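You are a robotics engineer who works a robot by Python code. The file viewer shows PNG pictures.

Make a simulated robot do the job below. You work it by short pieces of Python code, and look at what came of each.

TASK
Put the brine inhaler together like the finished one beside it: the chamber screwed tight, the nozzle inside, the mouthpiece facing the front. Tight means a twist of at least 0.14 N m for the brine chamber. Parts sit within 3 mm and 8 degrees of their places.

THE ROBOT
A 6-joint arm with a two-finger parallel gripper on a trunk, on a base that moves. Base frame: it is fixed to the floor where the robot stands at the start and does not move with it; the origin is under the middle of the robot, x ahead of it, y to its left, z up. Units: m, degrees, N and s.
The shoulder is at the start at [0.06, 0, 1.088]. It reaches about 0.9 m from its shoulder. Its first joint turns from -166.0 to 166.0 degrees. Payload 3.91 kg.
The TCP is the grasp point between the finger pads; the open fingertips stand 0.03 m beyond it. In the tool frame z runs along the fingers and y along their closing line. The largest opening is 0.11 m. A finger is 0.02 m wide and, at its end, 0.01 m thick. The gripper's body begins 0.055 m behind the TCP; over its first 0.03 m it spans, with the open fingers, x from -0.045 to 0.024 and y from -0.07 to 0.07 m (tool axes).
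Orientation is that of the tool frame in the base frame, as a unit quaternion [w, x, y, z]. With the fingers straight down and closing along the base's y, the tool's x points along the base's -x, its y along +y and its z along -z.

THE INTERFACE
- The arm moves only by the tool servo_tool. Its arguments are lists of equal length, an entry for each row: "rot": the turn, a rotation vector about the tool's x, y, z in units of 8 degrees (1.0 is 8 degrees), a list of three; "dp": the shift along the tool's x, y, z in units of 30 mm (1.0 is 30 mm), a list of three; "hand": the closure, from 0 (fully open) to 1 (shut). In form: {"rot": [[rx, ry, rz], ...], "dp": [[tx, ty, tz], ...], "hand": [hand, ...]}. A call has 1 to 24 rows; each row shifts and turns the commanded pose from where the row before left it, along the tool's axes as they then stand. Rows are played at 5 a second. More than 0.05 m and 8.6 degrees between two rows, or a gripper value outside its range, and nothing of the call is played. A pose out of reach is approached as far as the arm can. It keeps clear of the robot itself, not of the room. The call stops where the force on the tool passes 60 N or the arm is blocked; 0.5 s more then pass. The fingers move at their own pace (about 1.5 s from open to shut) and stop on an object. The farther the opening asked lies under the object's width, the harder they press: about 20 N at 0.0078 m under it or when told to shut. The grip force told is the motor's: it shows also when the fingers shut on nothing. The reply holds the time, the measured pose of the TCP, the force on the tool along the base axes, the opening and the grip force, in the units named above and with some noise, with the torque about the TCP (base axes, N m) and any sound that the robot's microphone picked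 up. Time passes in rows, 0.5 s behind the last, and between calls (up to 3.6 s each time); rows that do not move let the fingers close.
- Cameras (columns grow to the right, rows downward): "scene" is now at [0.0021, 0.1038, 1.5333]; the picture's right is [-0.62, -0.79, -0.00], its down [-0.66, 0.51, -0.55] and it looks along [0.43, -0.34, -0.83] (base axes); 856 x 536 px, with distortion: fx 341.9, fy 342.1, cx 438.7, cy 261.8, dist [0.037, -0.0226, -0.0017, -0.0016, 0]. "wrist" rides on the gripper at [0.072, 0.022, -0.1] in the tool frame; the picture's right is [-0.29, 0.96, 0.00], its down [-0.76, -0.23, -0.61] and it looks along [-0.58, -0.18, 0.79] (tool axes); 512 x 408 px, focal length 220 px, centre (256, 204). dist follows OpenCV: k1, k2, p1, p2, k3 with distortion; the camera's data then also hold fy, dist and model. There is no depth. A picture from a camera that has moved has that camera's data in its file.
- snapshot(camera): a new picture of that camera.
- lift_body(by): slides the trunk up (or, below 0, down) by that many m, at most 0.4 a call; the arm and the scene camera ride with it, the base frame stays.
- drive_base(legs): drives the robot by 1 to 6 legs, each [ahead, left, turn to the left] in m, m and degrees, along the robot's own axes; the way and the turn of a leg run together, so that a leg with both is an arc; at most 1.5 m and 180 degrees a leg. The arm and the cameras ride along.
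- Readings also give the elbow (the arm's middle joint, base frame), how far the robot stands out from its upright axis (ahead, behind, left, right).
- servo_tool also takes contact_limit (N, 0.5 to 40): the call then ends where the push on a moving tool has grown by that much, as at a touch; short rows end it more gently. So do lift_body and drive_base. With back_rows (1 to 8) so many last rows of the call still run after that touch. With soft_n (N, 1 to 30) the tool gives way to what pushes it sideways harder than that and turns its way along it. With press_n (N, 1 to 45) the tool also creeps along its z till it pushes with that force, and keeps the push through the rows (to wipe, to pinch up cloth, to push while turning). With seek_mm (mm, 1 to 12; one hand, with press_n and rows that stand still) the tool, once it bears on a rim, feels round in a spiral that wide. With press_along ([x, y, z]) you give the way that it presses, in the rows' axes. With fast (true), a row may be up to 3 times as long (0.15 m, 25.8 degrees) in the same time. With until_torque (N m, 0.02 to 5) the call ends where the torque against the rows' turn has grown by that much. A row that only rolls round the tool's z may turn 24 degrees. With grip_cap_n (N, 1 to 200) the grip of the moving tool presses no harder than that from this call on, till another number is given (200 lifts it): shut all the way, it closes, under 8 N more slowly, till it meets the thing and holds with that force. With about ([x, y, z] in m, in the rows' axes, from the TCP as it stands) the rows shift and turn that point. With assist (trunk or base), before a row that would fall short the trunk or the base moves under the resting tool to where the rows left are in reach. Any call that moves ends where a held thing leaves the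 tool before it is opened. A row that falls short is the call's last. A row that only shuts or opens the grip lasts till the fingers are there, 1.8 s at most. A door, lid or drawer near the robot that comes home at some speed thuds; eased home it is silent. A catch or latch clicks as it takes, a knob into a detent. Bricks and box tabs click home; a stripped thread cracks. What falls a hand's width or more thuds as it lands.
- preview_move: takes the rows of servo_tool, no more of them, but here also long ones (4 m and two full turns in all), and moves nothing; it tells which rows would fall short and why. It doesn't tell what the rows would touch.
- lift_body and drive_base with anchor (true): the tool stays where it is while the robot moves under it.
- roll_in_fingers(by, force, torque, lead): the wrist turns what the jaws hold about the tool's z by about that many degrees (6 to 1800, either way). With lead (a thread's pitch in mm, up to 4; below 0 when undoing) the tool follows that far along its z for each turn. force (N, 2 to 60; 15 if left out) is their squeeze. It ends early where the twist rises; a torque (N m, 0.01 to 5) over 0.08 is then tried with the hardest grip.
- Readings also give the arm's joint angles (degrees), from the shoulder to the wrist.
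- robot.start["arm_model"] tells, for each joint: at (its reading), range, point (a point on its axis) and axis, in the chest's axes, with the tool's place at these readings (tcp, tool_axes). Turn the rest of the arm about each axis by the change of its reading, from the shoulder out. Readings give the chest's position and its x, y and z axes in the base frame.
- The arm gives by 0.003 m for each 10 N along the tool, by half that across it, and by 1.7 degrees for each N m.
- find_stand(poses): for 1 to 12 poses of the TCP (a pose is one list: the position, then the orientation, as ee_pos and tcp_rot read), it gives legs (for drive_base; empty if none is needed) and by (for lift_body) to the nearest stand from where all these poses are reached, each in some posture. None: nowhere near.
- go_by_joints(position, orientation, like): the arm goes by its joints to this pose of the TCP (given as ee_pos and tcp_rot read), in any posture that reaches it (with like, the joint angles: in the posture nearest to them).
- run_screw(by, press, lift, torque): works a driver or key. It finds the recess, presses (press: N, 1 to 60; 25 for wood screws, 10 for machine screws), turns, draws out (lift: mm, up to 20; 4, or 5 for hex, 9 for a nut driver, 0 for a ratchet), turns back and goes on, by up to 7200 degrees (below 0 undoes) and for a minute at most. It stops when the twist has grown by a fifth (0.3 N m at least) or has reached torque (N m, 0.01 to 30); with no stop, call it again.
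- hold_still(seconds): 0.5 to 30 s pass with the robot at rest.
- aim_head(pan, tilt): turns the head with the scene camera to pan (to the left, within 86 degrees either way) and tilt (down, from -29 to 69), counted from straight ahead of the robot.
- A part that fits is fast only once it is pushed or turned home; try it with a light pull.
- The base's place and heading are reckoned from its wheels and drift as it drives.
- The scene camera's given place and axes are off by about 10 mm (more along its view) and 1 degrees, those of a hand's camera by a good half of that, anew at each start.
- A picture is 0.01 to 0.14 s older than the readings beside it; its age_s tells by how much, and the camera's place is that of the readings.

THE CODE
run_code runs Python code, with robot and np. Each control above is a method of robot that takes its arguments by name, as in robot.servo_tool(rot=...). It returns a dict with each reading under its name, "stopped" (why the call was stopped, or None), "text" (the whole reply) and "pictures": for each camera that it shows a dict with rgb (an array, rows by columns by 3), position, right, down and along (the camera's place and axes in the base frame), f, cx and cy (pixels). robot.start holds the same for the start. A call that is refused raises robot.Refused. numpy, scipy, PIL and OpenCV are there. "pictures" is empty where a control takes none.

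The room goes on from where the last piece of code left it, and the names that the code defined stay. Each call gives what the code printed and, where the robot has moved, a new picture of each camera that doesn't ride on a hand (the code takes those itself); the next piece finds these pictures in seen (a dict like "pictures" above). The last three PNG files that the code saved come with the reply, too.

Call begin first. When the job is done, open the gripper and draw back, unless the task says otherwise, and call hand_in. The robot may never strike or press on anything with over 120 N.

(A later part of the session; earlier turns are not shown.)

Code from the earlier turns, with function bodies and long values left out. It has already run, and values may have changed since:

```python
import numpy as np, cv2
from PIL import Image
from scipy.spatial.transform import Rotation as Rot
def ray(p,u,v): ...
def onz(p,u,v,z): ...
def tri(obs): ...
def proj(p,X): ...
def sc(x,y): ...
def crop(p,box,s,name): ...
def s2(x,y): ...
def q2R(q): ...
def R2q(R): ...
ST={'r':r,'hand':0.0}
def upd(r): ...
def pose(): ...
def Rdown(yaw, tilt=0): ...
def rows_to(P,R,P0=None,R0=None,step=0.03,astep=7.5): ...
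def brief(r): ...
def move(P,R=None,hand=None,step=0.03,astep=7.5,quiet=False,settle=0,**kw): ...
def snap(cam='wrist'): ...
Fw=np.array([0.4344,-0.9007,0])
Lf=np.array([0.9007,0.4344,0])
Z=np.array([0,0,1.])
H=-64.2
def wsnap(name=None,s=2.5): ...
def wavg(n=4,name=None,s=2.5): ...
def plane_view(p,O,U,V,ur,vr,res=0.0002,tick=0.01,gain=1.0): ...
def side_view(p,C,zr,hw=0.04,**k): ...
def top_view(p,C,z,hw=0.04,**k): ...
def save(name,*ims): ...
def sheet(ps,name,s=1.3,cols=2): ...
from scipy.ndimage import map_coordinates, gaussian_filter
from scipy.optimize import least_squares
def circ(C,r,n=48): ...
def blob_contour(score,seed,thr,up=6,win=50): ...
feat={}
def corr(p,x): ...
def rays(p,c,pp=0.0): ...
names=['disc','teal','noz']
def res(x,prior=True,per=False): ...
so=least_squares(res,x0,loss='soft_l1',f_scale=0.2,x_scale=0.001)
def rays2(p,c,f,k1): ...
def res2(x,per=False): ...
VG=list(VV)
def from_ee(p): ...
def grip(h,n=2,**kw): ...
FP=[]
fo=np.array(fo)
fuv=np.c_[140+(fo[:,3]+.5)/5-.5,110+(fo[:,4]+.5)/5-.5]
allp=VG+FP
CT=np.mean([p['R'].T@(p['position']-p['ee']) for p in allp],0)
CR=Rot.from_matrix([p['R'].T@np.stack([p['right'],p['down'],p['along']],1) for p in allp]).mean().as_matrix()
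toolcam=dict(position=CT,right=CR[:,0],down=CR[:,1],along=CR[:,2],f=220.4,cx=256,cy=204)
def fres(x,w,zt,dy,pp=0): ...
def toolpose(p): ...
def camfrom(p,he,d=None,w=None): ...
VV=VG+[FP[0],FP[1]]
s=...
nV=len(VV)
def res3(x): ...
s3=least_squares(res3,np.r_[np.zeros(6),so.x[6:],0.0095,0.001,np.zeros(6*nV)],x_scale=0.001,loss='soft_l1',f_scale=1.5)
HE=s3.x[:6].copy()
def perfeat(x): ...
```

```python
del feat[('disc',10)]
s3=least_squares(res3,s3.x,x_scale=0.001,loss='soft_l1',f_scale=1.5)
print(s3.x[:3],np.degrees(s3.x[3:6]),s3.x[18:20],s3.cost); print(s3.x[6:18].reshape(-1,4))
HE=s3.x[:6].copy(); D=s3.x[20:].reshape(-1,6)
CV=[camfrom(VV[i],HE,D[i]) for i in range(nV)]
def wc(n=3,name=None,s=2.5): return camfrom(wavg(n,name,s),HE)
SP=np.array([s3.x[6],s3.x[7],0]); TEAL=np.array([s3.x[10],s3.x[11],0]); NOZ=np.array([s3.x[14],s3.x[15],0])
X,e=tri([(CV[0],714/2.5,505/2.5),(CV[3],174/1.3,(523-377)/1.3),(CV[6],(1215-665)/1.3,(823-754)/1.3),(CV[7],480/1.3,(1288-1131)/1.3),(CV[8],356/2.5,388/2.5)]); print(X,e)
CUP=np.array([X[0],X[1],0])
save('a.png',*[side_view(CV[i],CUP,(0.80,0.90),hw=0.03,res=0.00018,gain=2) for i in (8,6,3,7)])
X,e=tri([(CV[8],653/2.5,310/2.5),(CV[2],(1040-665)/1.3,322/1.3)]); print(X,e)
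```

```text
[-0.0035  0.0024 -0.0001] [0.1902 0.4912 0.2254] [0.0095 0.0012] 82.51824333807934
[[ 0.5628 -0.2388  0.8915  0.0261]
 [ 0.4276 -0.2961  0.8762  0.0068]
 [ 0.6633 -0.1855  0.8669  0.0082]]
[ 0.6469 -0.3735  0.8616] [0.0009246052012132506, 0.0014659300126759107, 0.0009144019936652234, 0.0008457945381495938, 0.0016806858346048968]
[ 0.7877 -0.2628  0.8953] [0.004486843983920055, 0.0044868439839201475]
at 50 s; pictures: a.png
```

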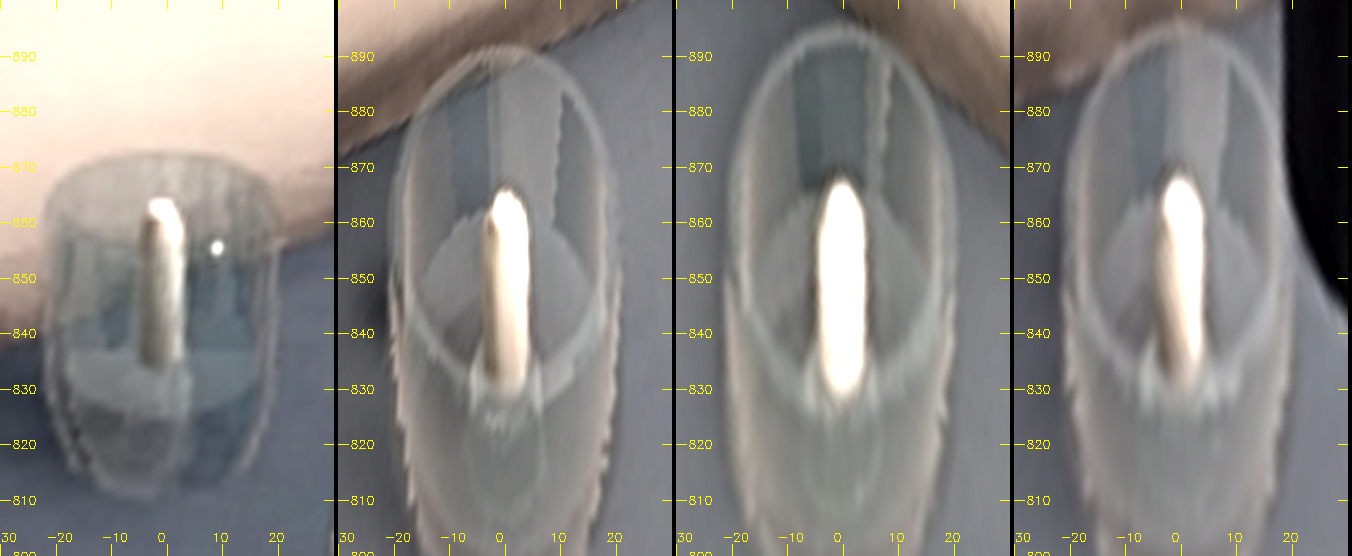

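```python
c1,e=tri([(CV[0],129/2.5,130/2.5),(CV[1],84/1.3,68/1.3),(CV[5],100/1.3,(981-754)/1.3),(CV[7],247/1.3,(1396-1131)/1.3)]); print('front right',c1,e)
c2,e=tri([(CV[2],(720-665)/1.3,127/1.3),(CV[4],(775-665)/1.3,(658-377)/1.3),(CV[7],416/1.3,(1425-1131)/1.3),(CV[8],86/2.5,447/2.5)]); print('rear right',c2,e)
c3=onz(CV[8],1138/2.5,116/2.5,c1[2]); print('rear left',c3)
for n,c in dict(c1=c1,c2=c2,c3=c3,cup=CUP,sp=SP).items(): print(n,c@Fw,c@Lf)
grip(0)
r=move(SP-0.10*Fw+Z*1.02,Rdown(H,20),quiet=True)
r=move(SP-0.03*Fw+Z*0.965,Rdown(H,48),settle=1,step=0.02)
W3=wc(4,'a.png')
save('b.png',side_view(W3,SP,(0.87,0.92),hw=0.03,res=0.0001),side_view(W3,TEAL,(0.80,0.90),hw=0.035,res=0.00015))
```

```text
front right [ 0.3316 -0.2236  0.8432] [0.010471900320655205, 0.011864379538936534, 0.010371238328674868, 0.03174352924391322]
rear right [ 0.4491 -0.5127  0.8232] [0.0007138011571230596, 0.0010919406524940065, 0.0005818989363798894, 0.0017392954562792796]
rear left [ 1.0185 -0.21    0.8432]
c1 0.34541682719449746 0.20155792304445175
c2 0.6568737805763728 0.1817890764272445
c3 0.631537166078723 0.8261131350913034
cup 0.6174560103239614 0.4203857175065158
sp 0.4595419958363956 0.4032075774026985
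t=51.1 pos=[0.5617, -0.2385, 0.9607] q=[-0.005, 0.417, 0.909, -0.001] F=[-0.3, -0.7, 0.3] T=[-0.01, 0.02, -0.01] op=0.1101 gf=0.1 J=[0.9, 43.7, 0.0, 78.8, -0.4, 57.7, -15.6] stop=None
t=53.7 pos=[0.5375, -0.1876, 0.9875] q=[0.27, 0.505, 0.802, -0.171] F=[-0.4, 0.2, -0.8] T=[-0.03, -0.01, 0.0] op=0.1101 gf=0.0 J=[1.6, 25.1, 0.0, 115.9, 25.5, 1.8, -26.7] stop=None
at 54 s; pictures: scene, a.png, b.png
```

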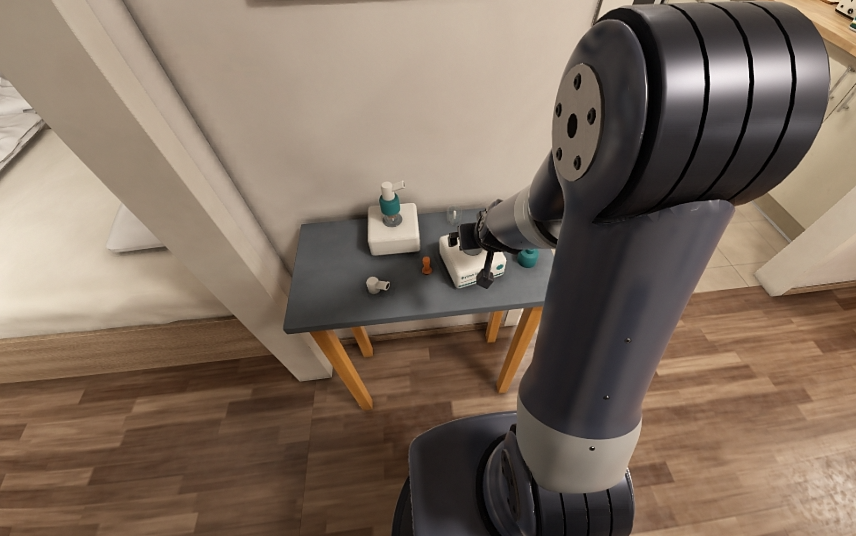

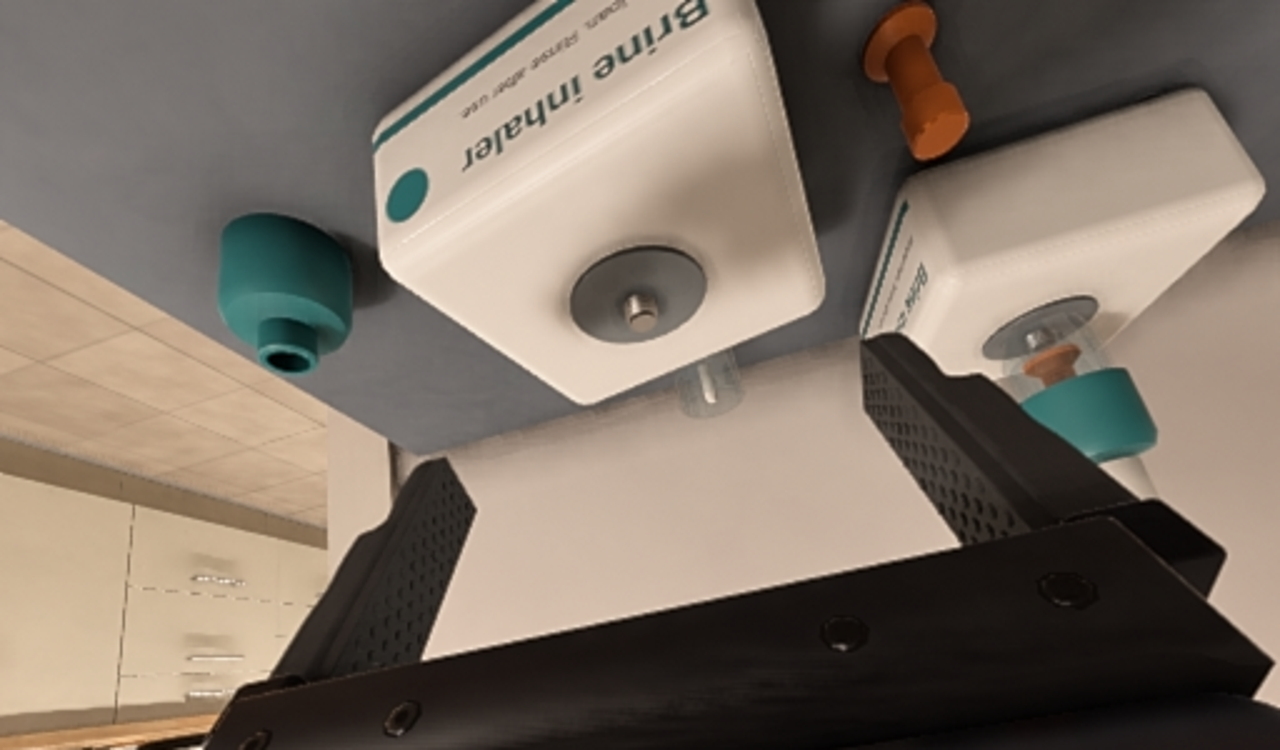

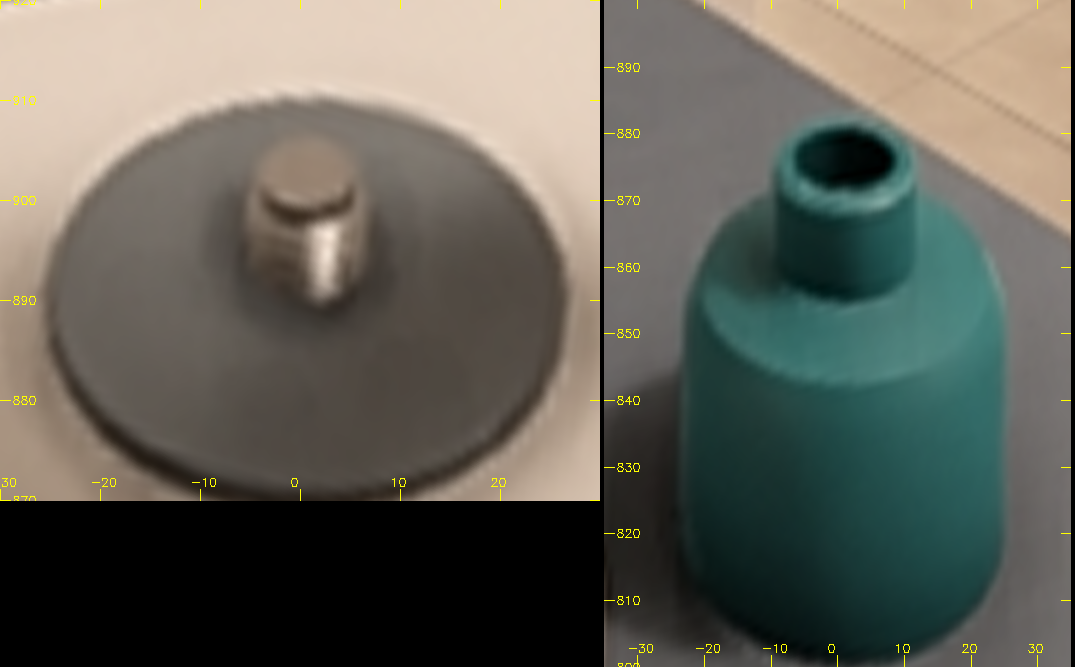

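```python
print(ST['r']['text'])
X,e=tri([(CV[8],653/2.5,312/2.5),(W3,1041/2.5,328/2.5)]); print('fin disc',X,e)
X2,e=tri([(CV[8],662/2.5,354/2.5),(W3,1052/2.5,363/2.5)]); print('fin skirt',X2,e)
FIN=np.array([X[0],X[1],0])
r=move(SP-0.14*Fw+Z*1.0,Rdown(H,30),settle=1,step=0.02)
W4=wc(4,'a.png')
save('b.png',side_view(CV[8],FIN,(0.87,1.02),hw=0.05,res=0.00016),side_view(W3,NOZ,(0.80,0.89),hw=0.025,res=0.00012))
```

```text
time_s: 53.7
ee_pos: [0.5375, -0.1876, 0.9875]
tcp_rot: [0.27, 0.505, 0.802, -0.171]
wrist_force: [-0.4, 0.2, -0.8]
wrist_torque: [-0.03, -0.01, 0.0]
opening: 0.1101
gripper_force: 0.0
joint angles: [1.6, 25.1, 0.0, 115.9, 25.5, 1.8, -26.7]
elbow: [0.4043, 0.0954, 1.4287]
out of reach, approached as far as the arm can: row 4 (row 4: the arm can't take that pose from this posture; short by 0.017 m and 5.0 degrees)
joints allow a turn about the tool's z of: [230.0, -170.0]
trunk travel left (down, up): [-0.528, 0.062]
robot x, y, heading: [0.3287, 0.268, -64.1]
stands out: [0.527, 0.296, 0.296, 0.296]
chest position: [0.328, 0.2671, 1.0885]
chest axes: [[0.4351, -0.9004, -0.0005], [0.9004, 0.4351, -0.0004], [0.0006, -0.0002, 1.0]]
head pan, tilt: [-7.9, 52.0]
fin disc [ 0.7853 -0.2635  0.8926] [0.0005732325226658483, 0.0005732325226659552]
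fin skirt [ 0.7857 -0.2658  0.9114] [0.0012038221638953673, 0.0012038221638955412]
t=55.8 pos=[0.5023, -0.1117, 0.9995] q=[0.219, 0.513, 0.818, -0.137] F=[0.8, 0.0, 0.3] T=[-0.03, -0.03, 0.0] op=0.1101 gf=0.1 J=[1.7, 13.3, 0.0, 125.1, 4.7, 11.6, -6.1] stop=None
at 56 s; pictures: scene, a.png, b.png
```

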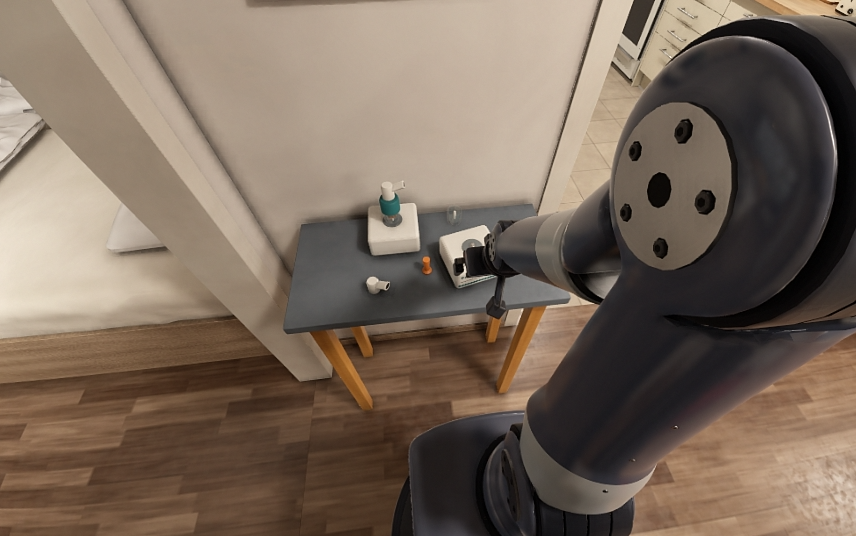

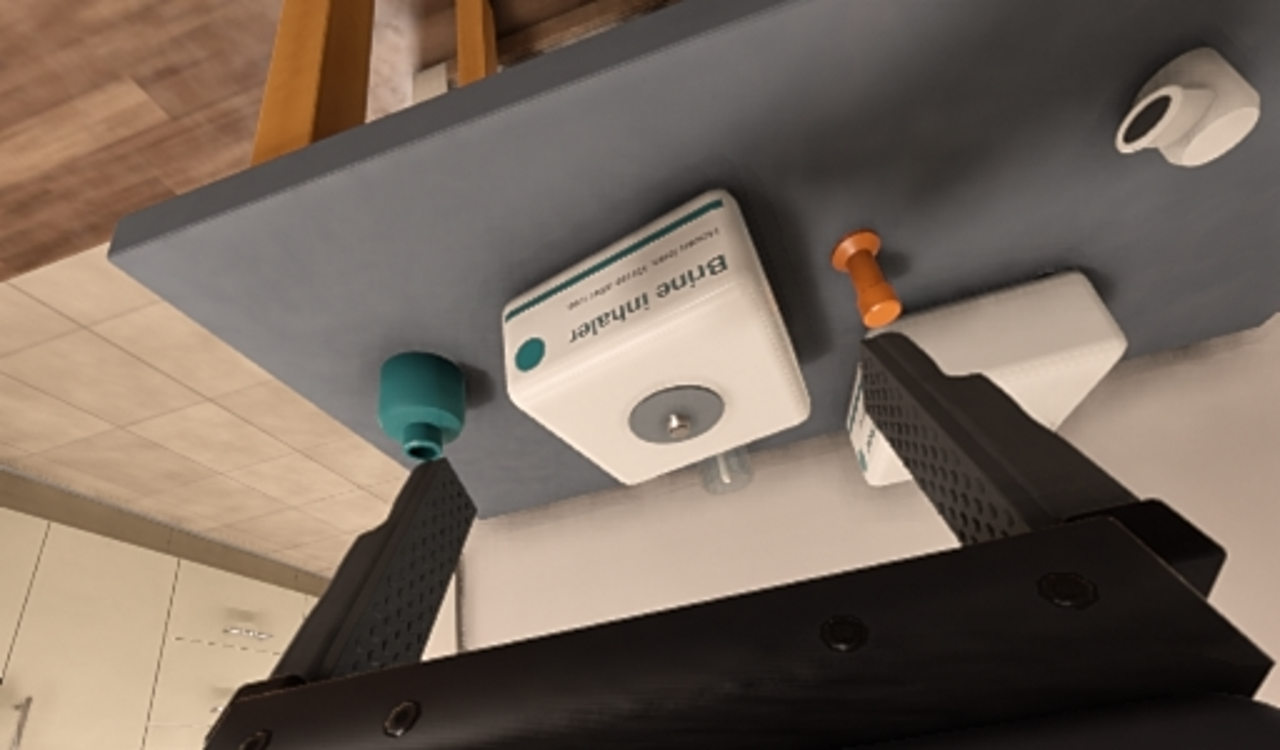

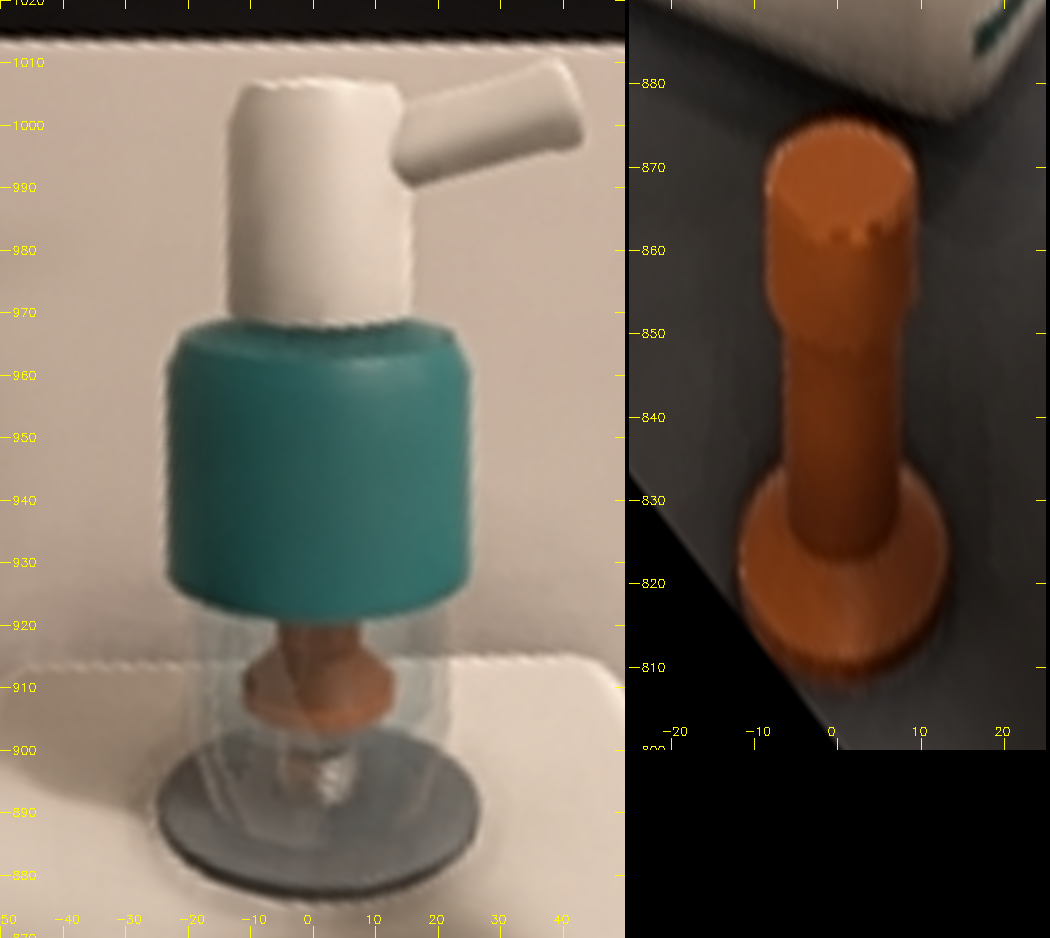

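```python
ZT=0.821
Rc20=Rdown(H,20)
G=CUP+Z*0.848-Rc20[:,2]*0.015
r=move(SP-0.02*Fw+Z*1.03,Rc20,hand=0.33,quiet=True)
r=move(G-Rc20[:,2]*0.12+Z*0.02,Rc20,quiet=True)
r=move(G-Rc20[:,2]*0.075,Rc20,settle=2,step=0.015)
W5=wc(4,'a.png')
def overlay(p,curves,box,s,name=None):
    im=np.array(Image.fromarray(p['rgb']).crop(box).resize((int((box[2]-box[0])*s),int((box[3]-box[1])*s)),Image.BICUBIC))
    for c in curves:
        for q in proj(p,c):
            cv2.circle(im,(int(round((q[0]-box[0]+.5)*s-.5)),int(round((q[1]-box[1]+.5)*s-.5))),1,(0,255,0),-1)
    if name: Image.fromarray(im).save(name)
    return im
save('b.png',top_view(W5,CUP,0.863,hw=0.035,res=0.0001,gain=2),side_view(W5,CUP,(0.80,0.90),hw=0.03,res=0.00014,gain=2))
```

```text
t=61.1 pos=[0.6337, -0.347, 0.9327] q=[0.148, 0.523, 0.834, -0.093] F=[0.1, 0.6, -0.1] T=[-0.02, -0.01, 0.02] op=0.074 gf=0.0 J=[-0.7, 54.7, 0.0, 65.9, -0.3, 39.3, 0.8] stop=None
at 61 s; pictures: scene, a.png, b.png
```

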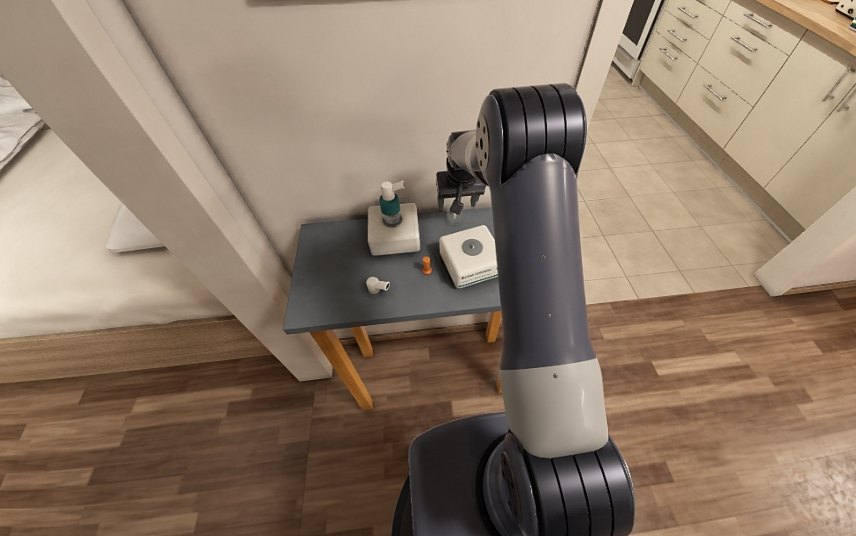

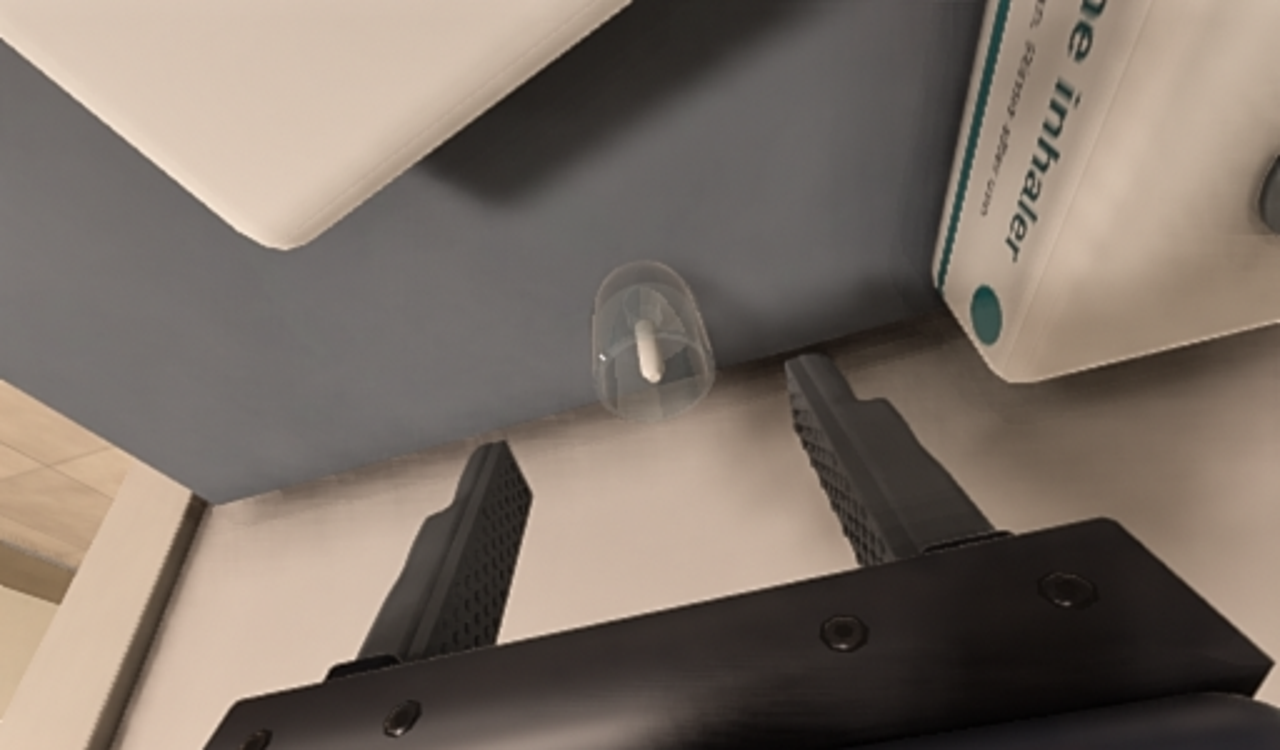

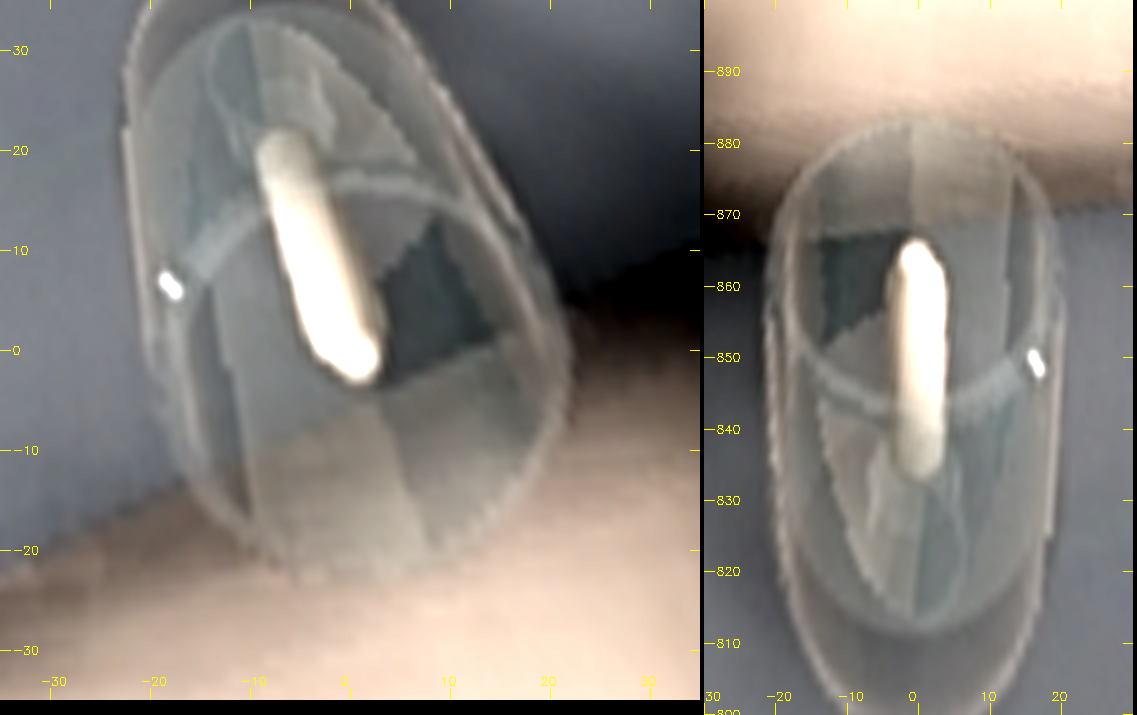

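```python
CUP=CUP+np.array([0.0005,-0.001,0])
G=CUP+Z*0.849-Rc20[:,2]*0.015
r=move(G,Rc20,step=0.01,settle=1,contact_limit=5)
W6=wc(3,'a.png')
```

```text
t=64.6 pos=[0.6433, -0.3694, 0.8619] q=[0.148, 0.523, 0.834, -0.093] F=[0.8, -0.3, -0.4] T=[0.0, 0.02, 0.02] op=0.074 gf=0.2 J=[-0.7, 65.1, 0.0, 59.0, -0.2, 35.8, 0.8] stop=None
at 65 s; pictures: scene, a.png
```

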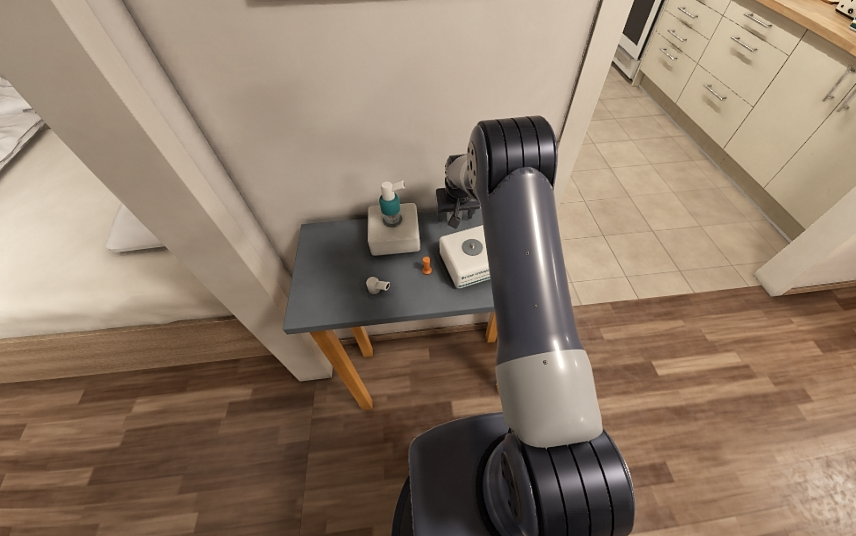

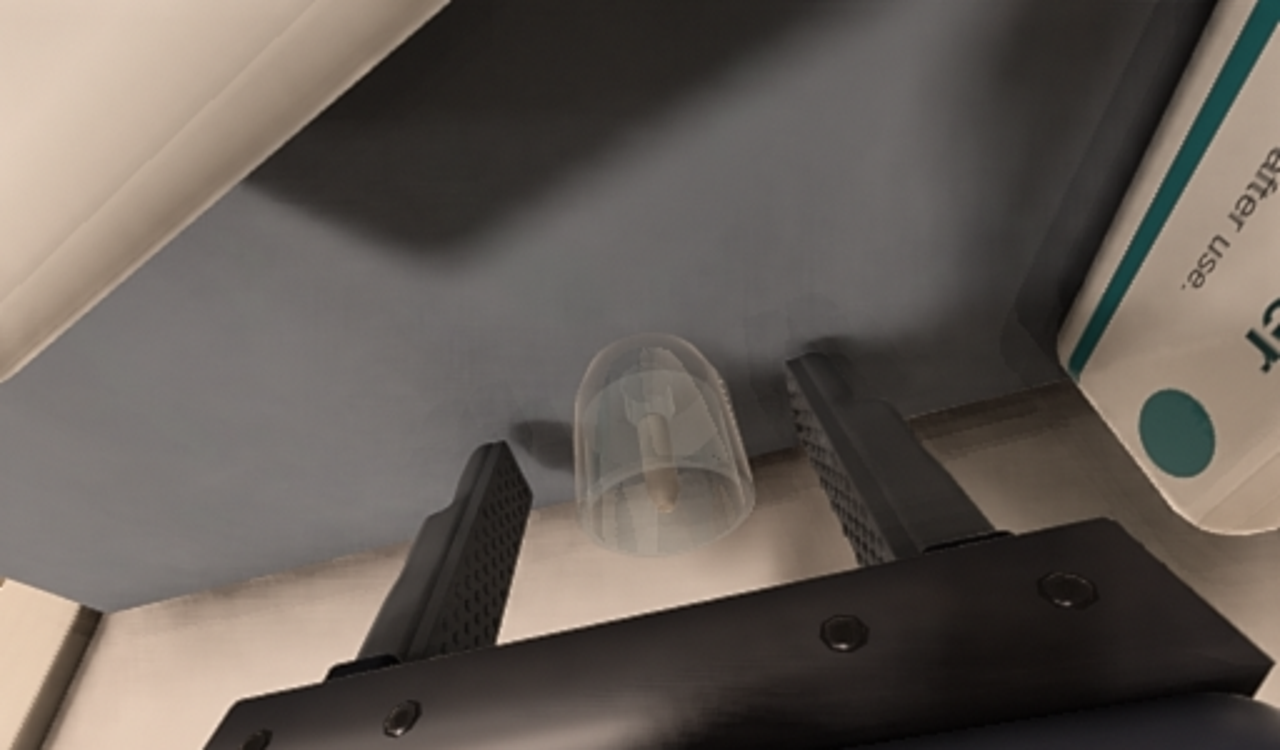

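```python
save('b.png',side_view(W6,CUP,(0.80,0.89),hw=0.03,res=0.00011,gain=2.5))
r=grip(0.55,2)
r=grip(1.0,4,grip_cap_n=12)
W7=wc(2)
P,R=pose(); Zg=P[2]
r=move(P+Z*0.02-Fw*0.005,Rc20,step=0.01,settle=1)
W8=wc(2,'a.png')
```

```text
t=65.6 pos=[0.6438, -0.3693, 0.8621] q=[0.144, 0.523, 0.835, -0.09] F=[-0.7, -0.5, -0.5] T=[-0.05, -0.03, 0.01] op=0.049 gf=0.1 J=[-0.7, 65.2, 0.0, 58.4, -0.2, 36.8, 0.7] stop=None
t=67.0 pos=[0.6438, -0.3694, 0.8622] q=[0.145, 0.522, 0.835, -0.091] F=[0.2, -0.1, 0.9] T=[0.0, 0.0, 0.0] op=0.0415 gf=11.2 J=[-0.7, 65.2, 0.0, 58.6, -0.4, 36.4, 0.9] stop=None
t=68.1 pos=[0.6417, -0.3656, 0.8811] q=[0.145, 0.522, 0.835, -0.091] F=[0.2, -0.1, -0.1] T=[0.02, -0.02, -0.01] op=0.0415 gf=11.8 J=[-0.7, 62.4, 0.0, 60.3, -0.3, 37.4, 0.8] stop=None
at 68 s; pictures: scene, b.png, a.png
```

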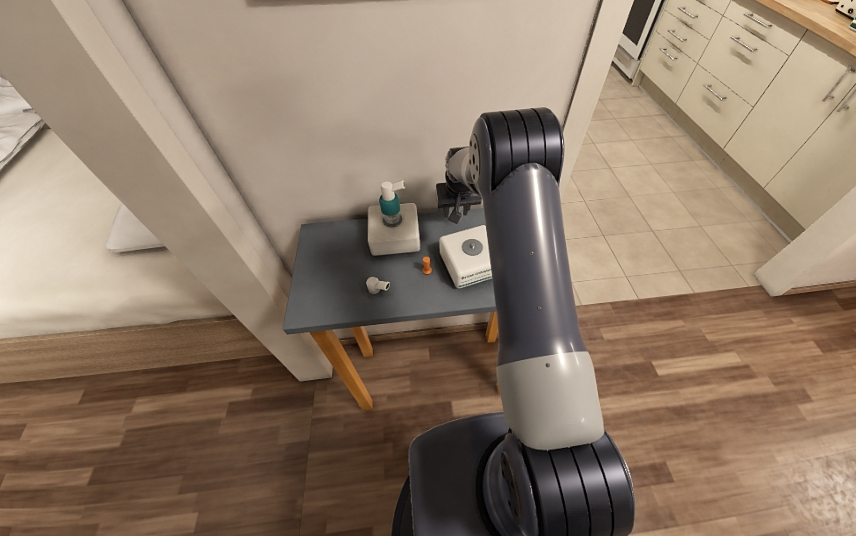

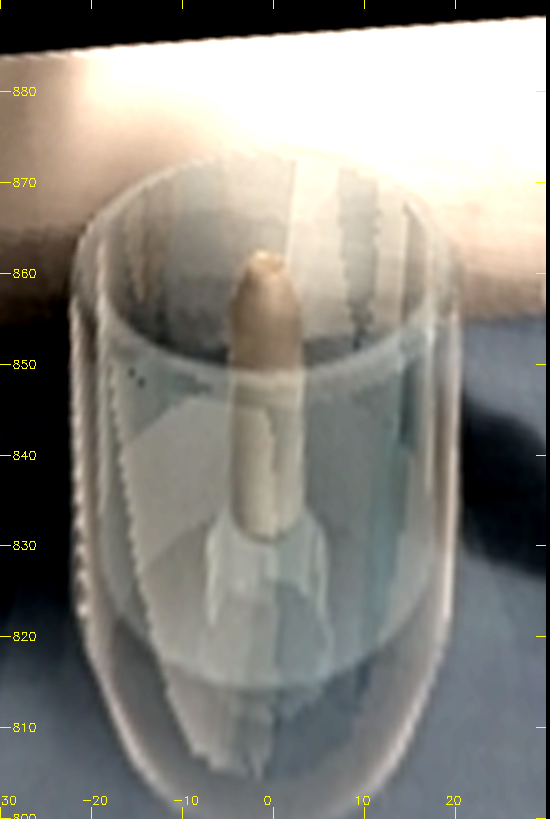

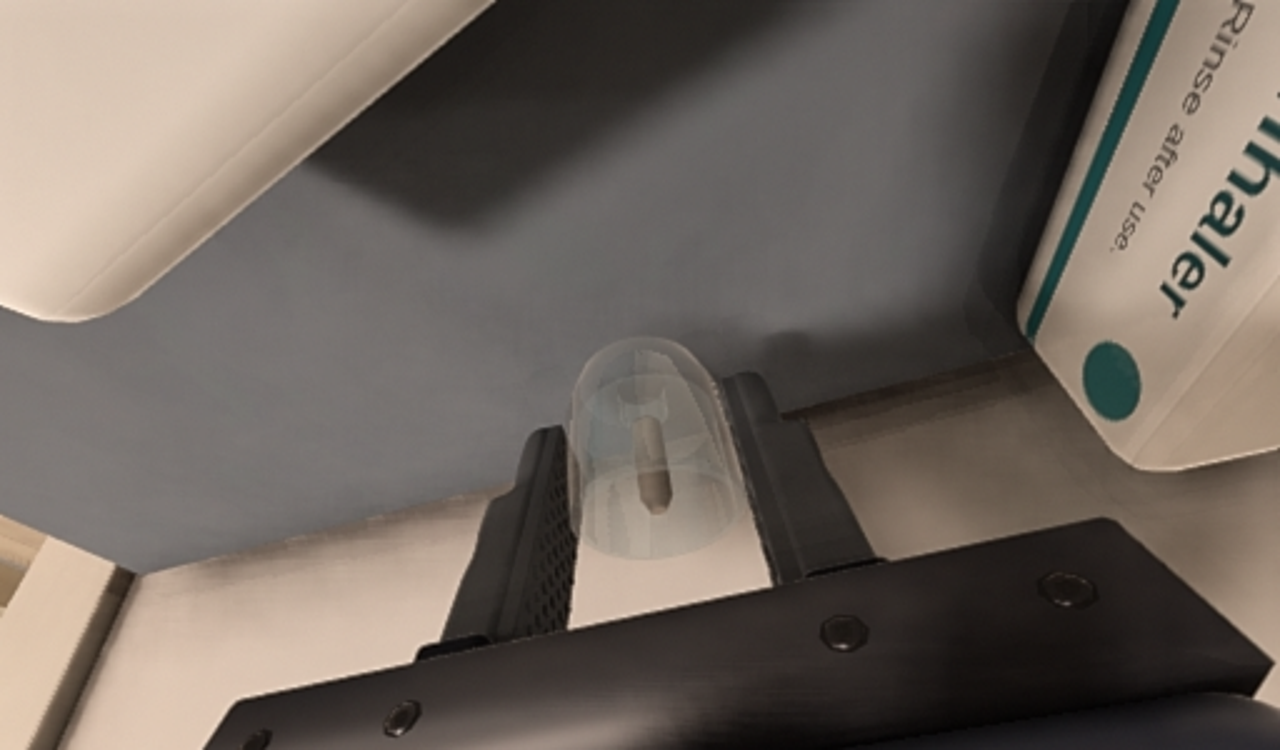

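```python
P,R=pose()
r=move(P+Z*0.04,Rc20,step=0.015,quiet=True)
T=Fw*0.555+Lf*0.275
r=move(Fw*0.60+Lf*0.275+Z*(Zg+0.06),Rc20,step=0.02,quiet=True)
r=move(T+Z*(Zg+0.012),Rc20,step=0.015,settle=1)
W9=wc(2,'a.png')
r=move(T+Z*(Zg-0.003),Rc20,step=0.002,contact_limit=2.5)
print(r['text'])
```

```text
t=72.4 pos=[0.489, -0.3797, 0.8744] q=[0.148, 0.523, 0.834, -0.093] F=[-0.5, 0.8, -0.6] T=[-0.01, 0.01, 0.02] op=0.0415 gf=12.1 J=[14.7, 58.8, 0.0, 70.2, 9.6, 31.7, -22.1] stop=None
t=74.6 pos=[0.4867, -0.3801, 0.8628] q=[0.145, 0.524, 0.835, -0.092] F=[0.8, 0.0, -0.1] T=[0.04, 0.01, 0.0] op=0.0415 gf=11.6 J=[14.8, 60.2, 0.0, 69.6, 9.6, 31.3, -22.2] stop=stopped in row 8: the force on the tool changed by as much as was asked; the commanded pose now lies on the row's line, as far along as the tool got
time_s: 74.6
ee_pos: [0.4867, -0.3801, 0.8628]
tcp_rot: [0.145, 0.524, 0.835, -0.092]
wrist_force: [0.8, 0.0, -0.1]
wrist_torque: [0.04, 0.01, 0.0]
opening: 0.0415
gripper_force: 11.6
joint angles: [14.8, 60.2, 0.0, 69.6, 9.6, 31.3, -22.2]
elbow: [0.4118, -0.0824, 1.292]
joints allow a turn about the tool's z of: [190.0, -150.0]
trunk travel left (down, up): [-0.528, 0.062]
robot x, y, heading: [0.3288, 0.268, -64.1]
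stands out: [0.675, 0.296, 0.296, 0.296]
chest position: [0.3275, 0.2655, 1.0888]
chest axes: [[0.4351, -0.9004, -0.0011], [0.9004, 0.4351, -0.0001], [0.0006, -0.001, 1.0]]
head pan, tilt: [-7.9, 52.0]
stopped in row 8: the force on the tool changed by as much as was asked; the commanded pose now lies on the row's line, as far along as the tool got
at 75 s; pictures: scene, a.png
```

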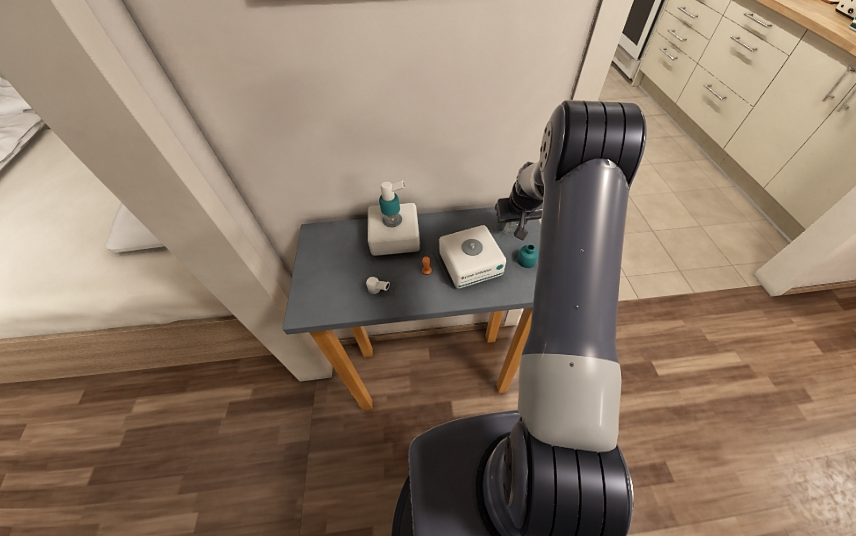

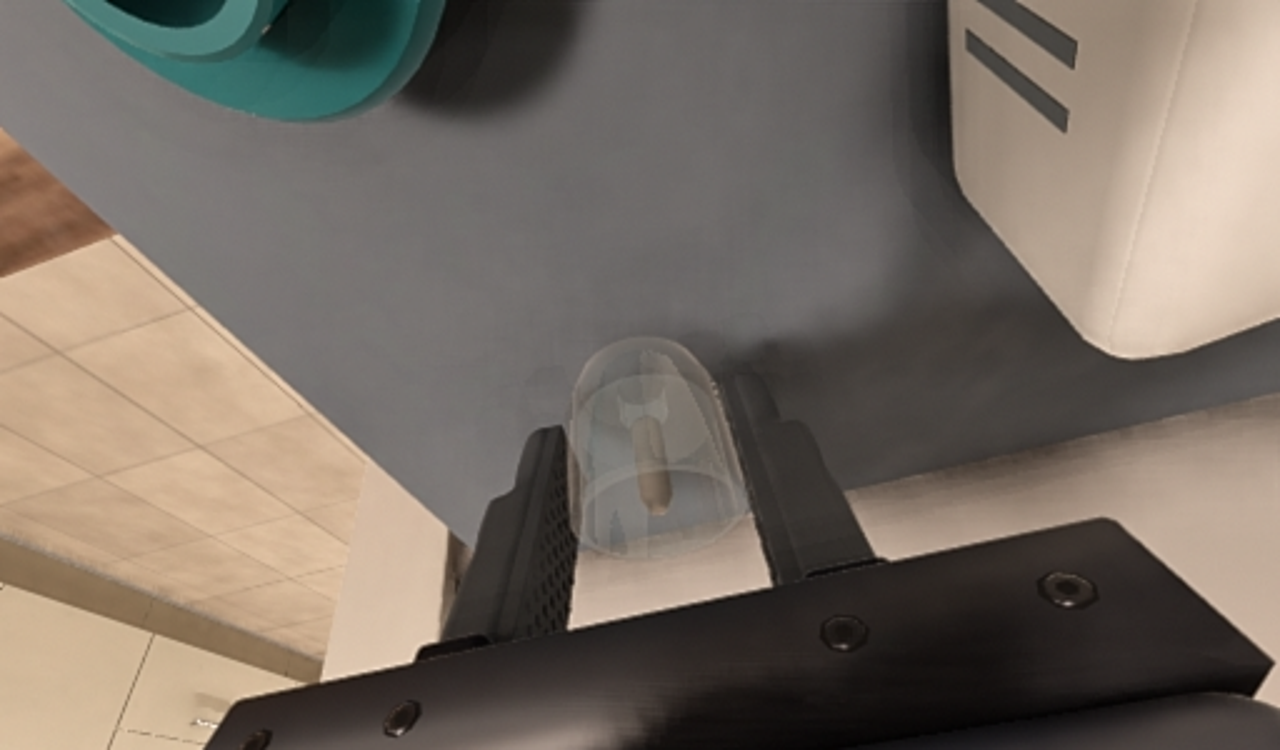

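```python
r=grip(0.38,3)
P,R=pose()
CUP=P+R[:,2]*0.015; CUP[2]=0
r=move(P+Z*0.06,Rc20,step=0.015,quiet=True)
r=move(CUP+Z*0.925,Rdown(H+45),settle=2,quiet=True)
A=wc(4)
r=move(CUP+Z*0.925,Rdown(H-45),settle=2)
B=wc(4)
save('a.png',*[side_view(p,CUP,(0.79,0.91),hw=0.03,res=0.00012,gain=2.5) for p in (A,B)])
print(CUP,A['position'],B['position'])
```

```text
t=76.2 pos=[0.4869, -0.38, 0.8629] q=[0.144, 0.524, 0.835, -0.091] F=[0.1, 0.1, 0.2] T=[0.01, -0.02, 0.01] op=0.0686 gf=0.1 J=[14.7, 60.2, 0.0, 69.6, 9.5, 31.4, -22.1] stop=None
t=82.4 pos=[0.4879, -0.3858, 0.9245] q=[0.002, 0.816, 0.578, 0.002] F=[0.0, 1.1, 0.1] T=[-0.02, 0.0, 0.01] op=0.0686 gf=0.1 J=[13.2, 62.8, 0.0, 48.7, 0.3, 68.3, 31.8] stop=None
[ 0.4891 -0.3845  0.    ] [ 0.4279 -0.3443  1.0273] [ 0.528  -0.324   1.0251]
at 82 s; pictures: scene, a.png
```

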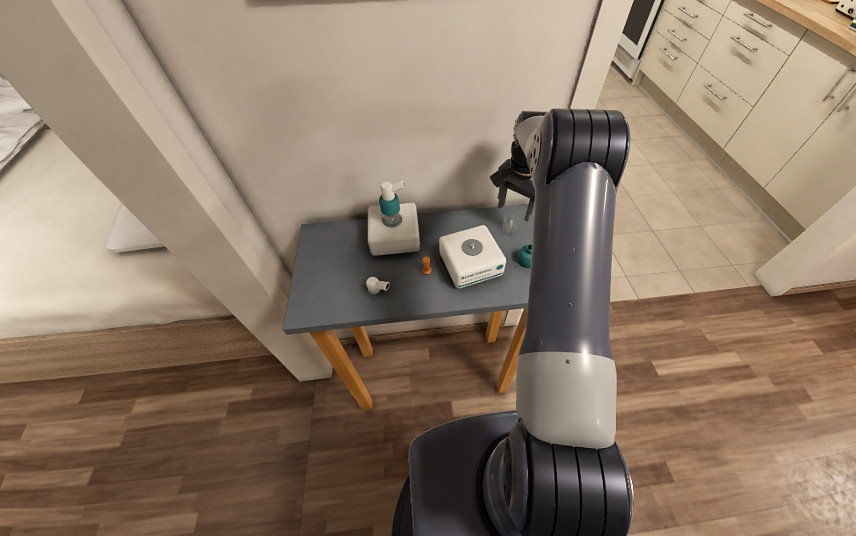

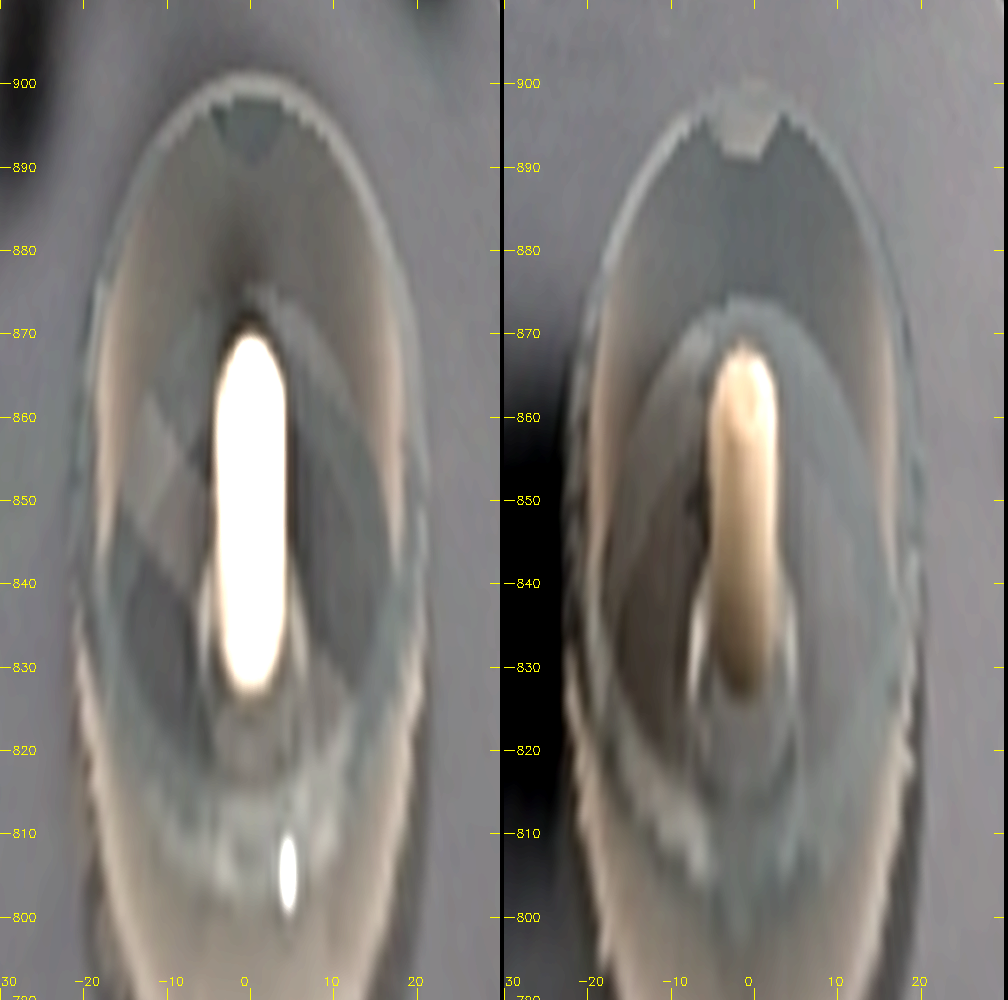

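```python
def lat_fix(C,obs):
    A_=[];b=[]
    for p,o in obs:
        d=np.array([C[0],C[1],0])-p['position']; d[2]=0; d/=np.linalg.norm(d); A_.append(np.cross(d,Z)[:2]); b.append(o/1000)
    s=np.linalg.lstsq(np.array(A_),np.array(b),rcond=None)[0]; return np.array([C[0]+s[0],C[1]+s[1],0])
CUP=lat_fix(CUP,[(A,0.0),(B,-1.3)]); print(CUP)
ZG=0.864
r=move(CUP+Z*ZG,Rdown(H-45),step=0.01,settle=1,contact_limit=5)
r=grip(0.55,2); r=grip(1.0,4,grip_cap_n=8)
A=wc(3)
r=grip(0.48,2)
rr=[[0,0,-22.5/8]]*4
r=upd(robot.servo_tool(rot=rr+[[0,0,0]]*2,dp=[[0,0,0]]*6,hand=[0.48]*6)); print(brief(r))
B=wc(3)
def tool_overlay(p,zs,rs,box=(200,100,320,240),s=7,xy=(0,0)):
    cs=[]
    for z,rad in zip(zs,rs):
        c=circ([xy[0],xy[1],z],rad,40); cs.append(p['tP']+c@p['tR'].T)
    return overlay(p,cs,box,s)
save('a.png',*[tool_overlay(p,[0.0,0.0,0.027],[0.021,0.002,0.004],s=6) for p in (A,B)])
```

```text
[ 0.4902 -0.3853  0.    ]
t=85.3 pos=[0.4919, -0.386, 0.8635] q=[0.0, 0.815, 0.58, -0.002] F=[0.2, 0.8, 0.4] T=[0.0, 0.0, -0.03] op=0.0686 gf=0.2 J=[12.7, 68.4, 0.0, 48.8, -0.3, 62.6, 32.4] stop=None
t=86.4 pos=[0.492, -0.3846, 0.8629] q=[0.0, 0.815, 0.579, -0.004] F=[0.1, 0.4, -0.2] T=[-0.02, -0.01, -0.01] op=0.0493 gf=0.1 J=[12.8, 68.3, 0.0, 49.3, -0.4, 62.2, 32.4] stop=None
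t=87.8 pos=[0.4923, -0.3848, 0.8634] q=[0.0, 0.816, 0.579, -0.003] F=[0.9, 0.7, 0.8] T=[0.01, 0.02, -0.03] op=0.0414 gf=7.2 J=[12.7, 68.3, 0.0, 49.1, -0.4, 62.5, 32.5] stop=None
t=88.6 pos=[0.4907, -0.384, 0.8637] q=[0.0, 0.816, 0.579, -0.003] F=[0.6, 0.2, 0.1] T=[0.04, 0.0, 0.0] op=0.0578 gf=0.0 J=[12.7, 68.3, 0.0, 49.0, -0.4, 62.5, 32.6] stop=None
t=89.9 pos=[0.4904, -0.3841, 0.8636] q=[0.001, 0.164, 0.986, -0.003] F=[-0.3, -1.3, -0.6] T=[-0.02, -0.01, 0.01] op=0.0578 gf=0.1 J=[12.8, 68.2, 0.0, 49.2, 0.0, 62.3, -58.1] stop=None
at 90 s; pictures: scene, a.png
```

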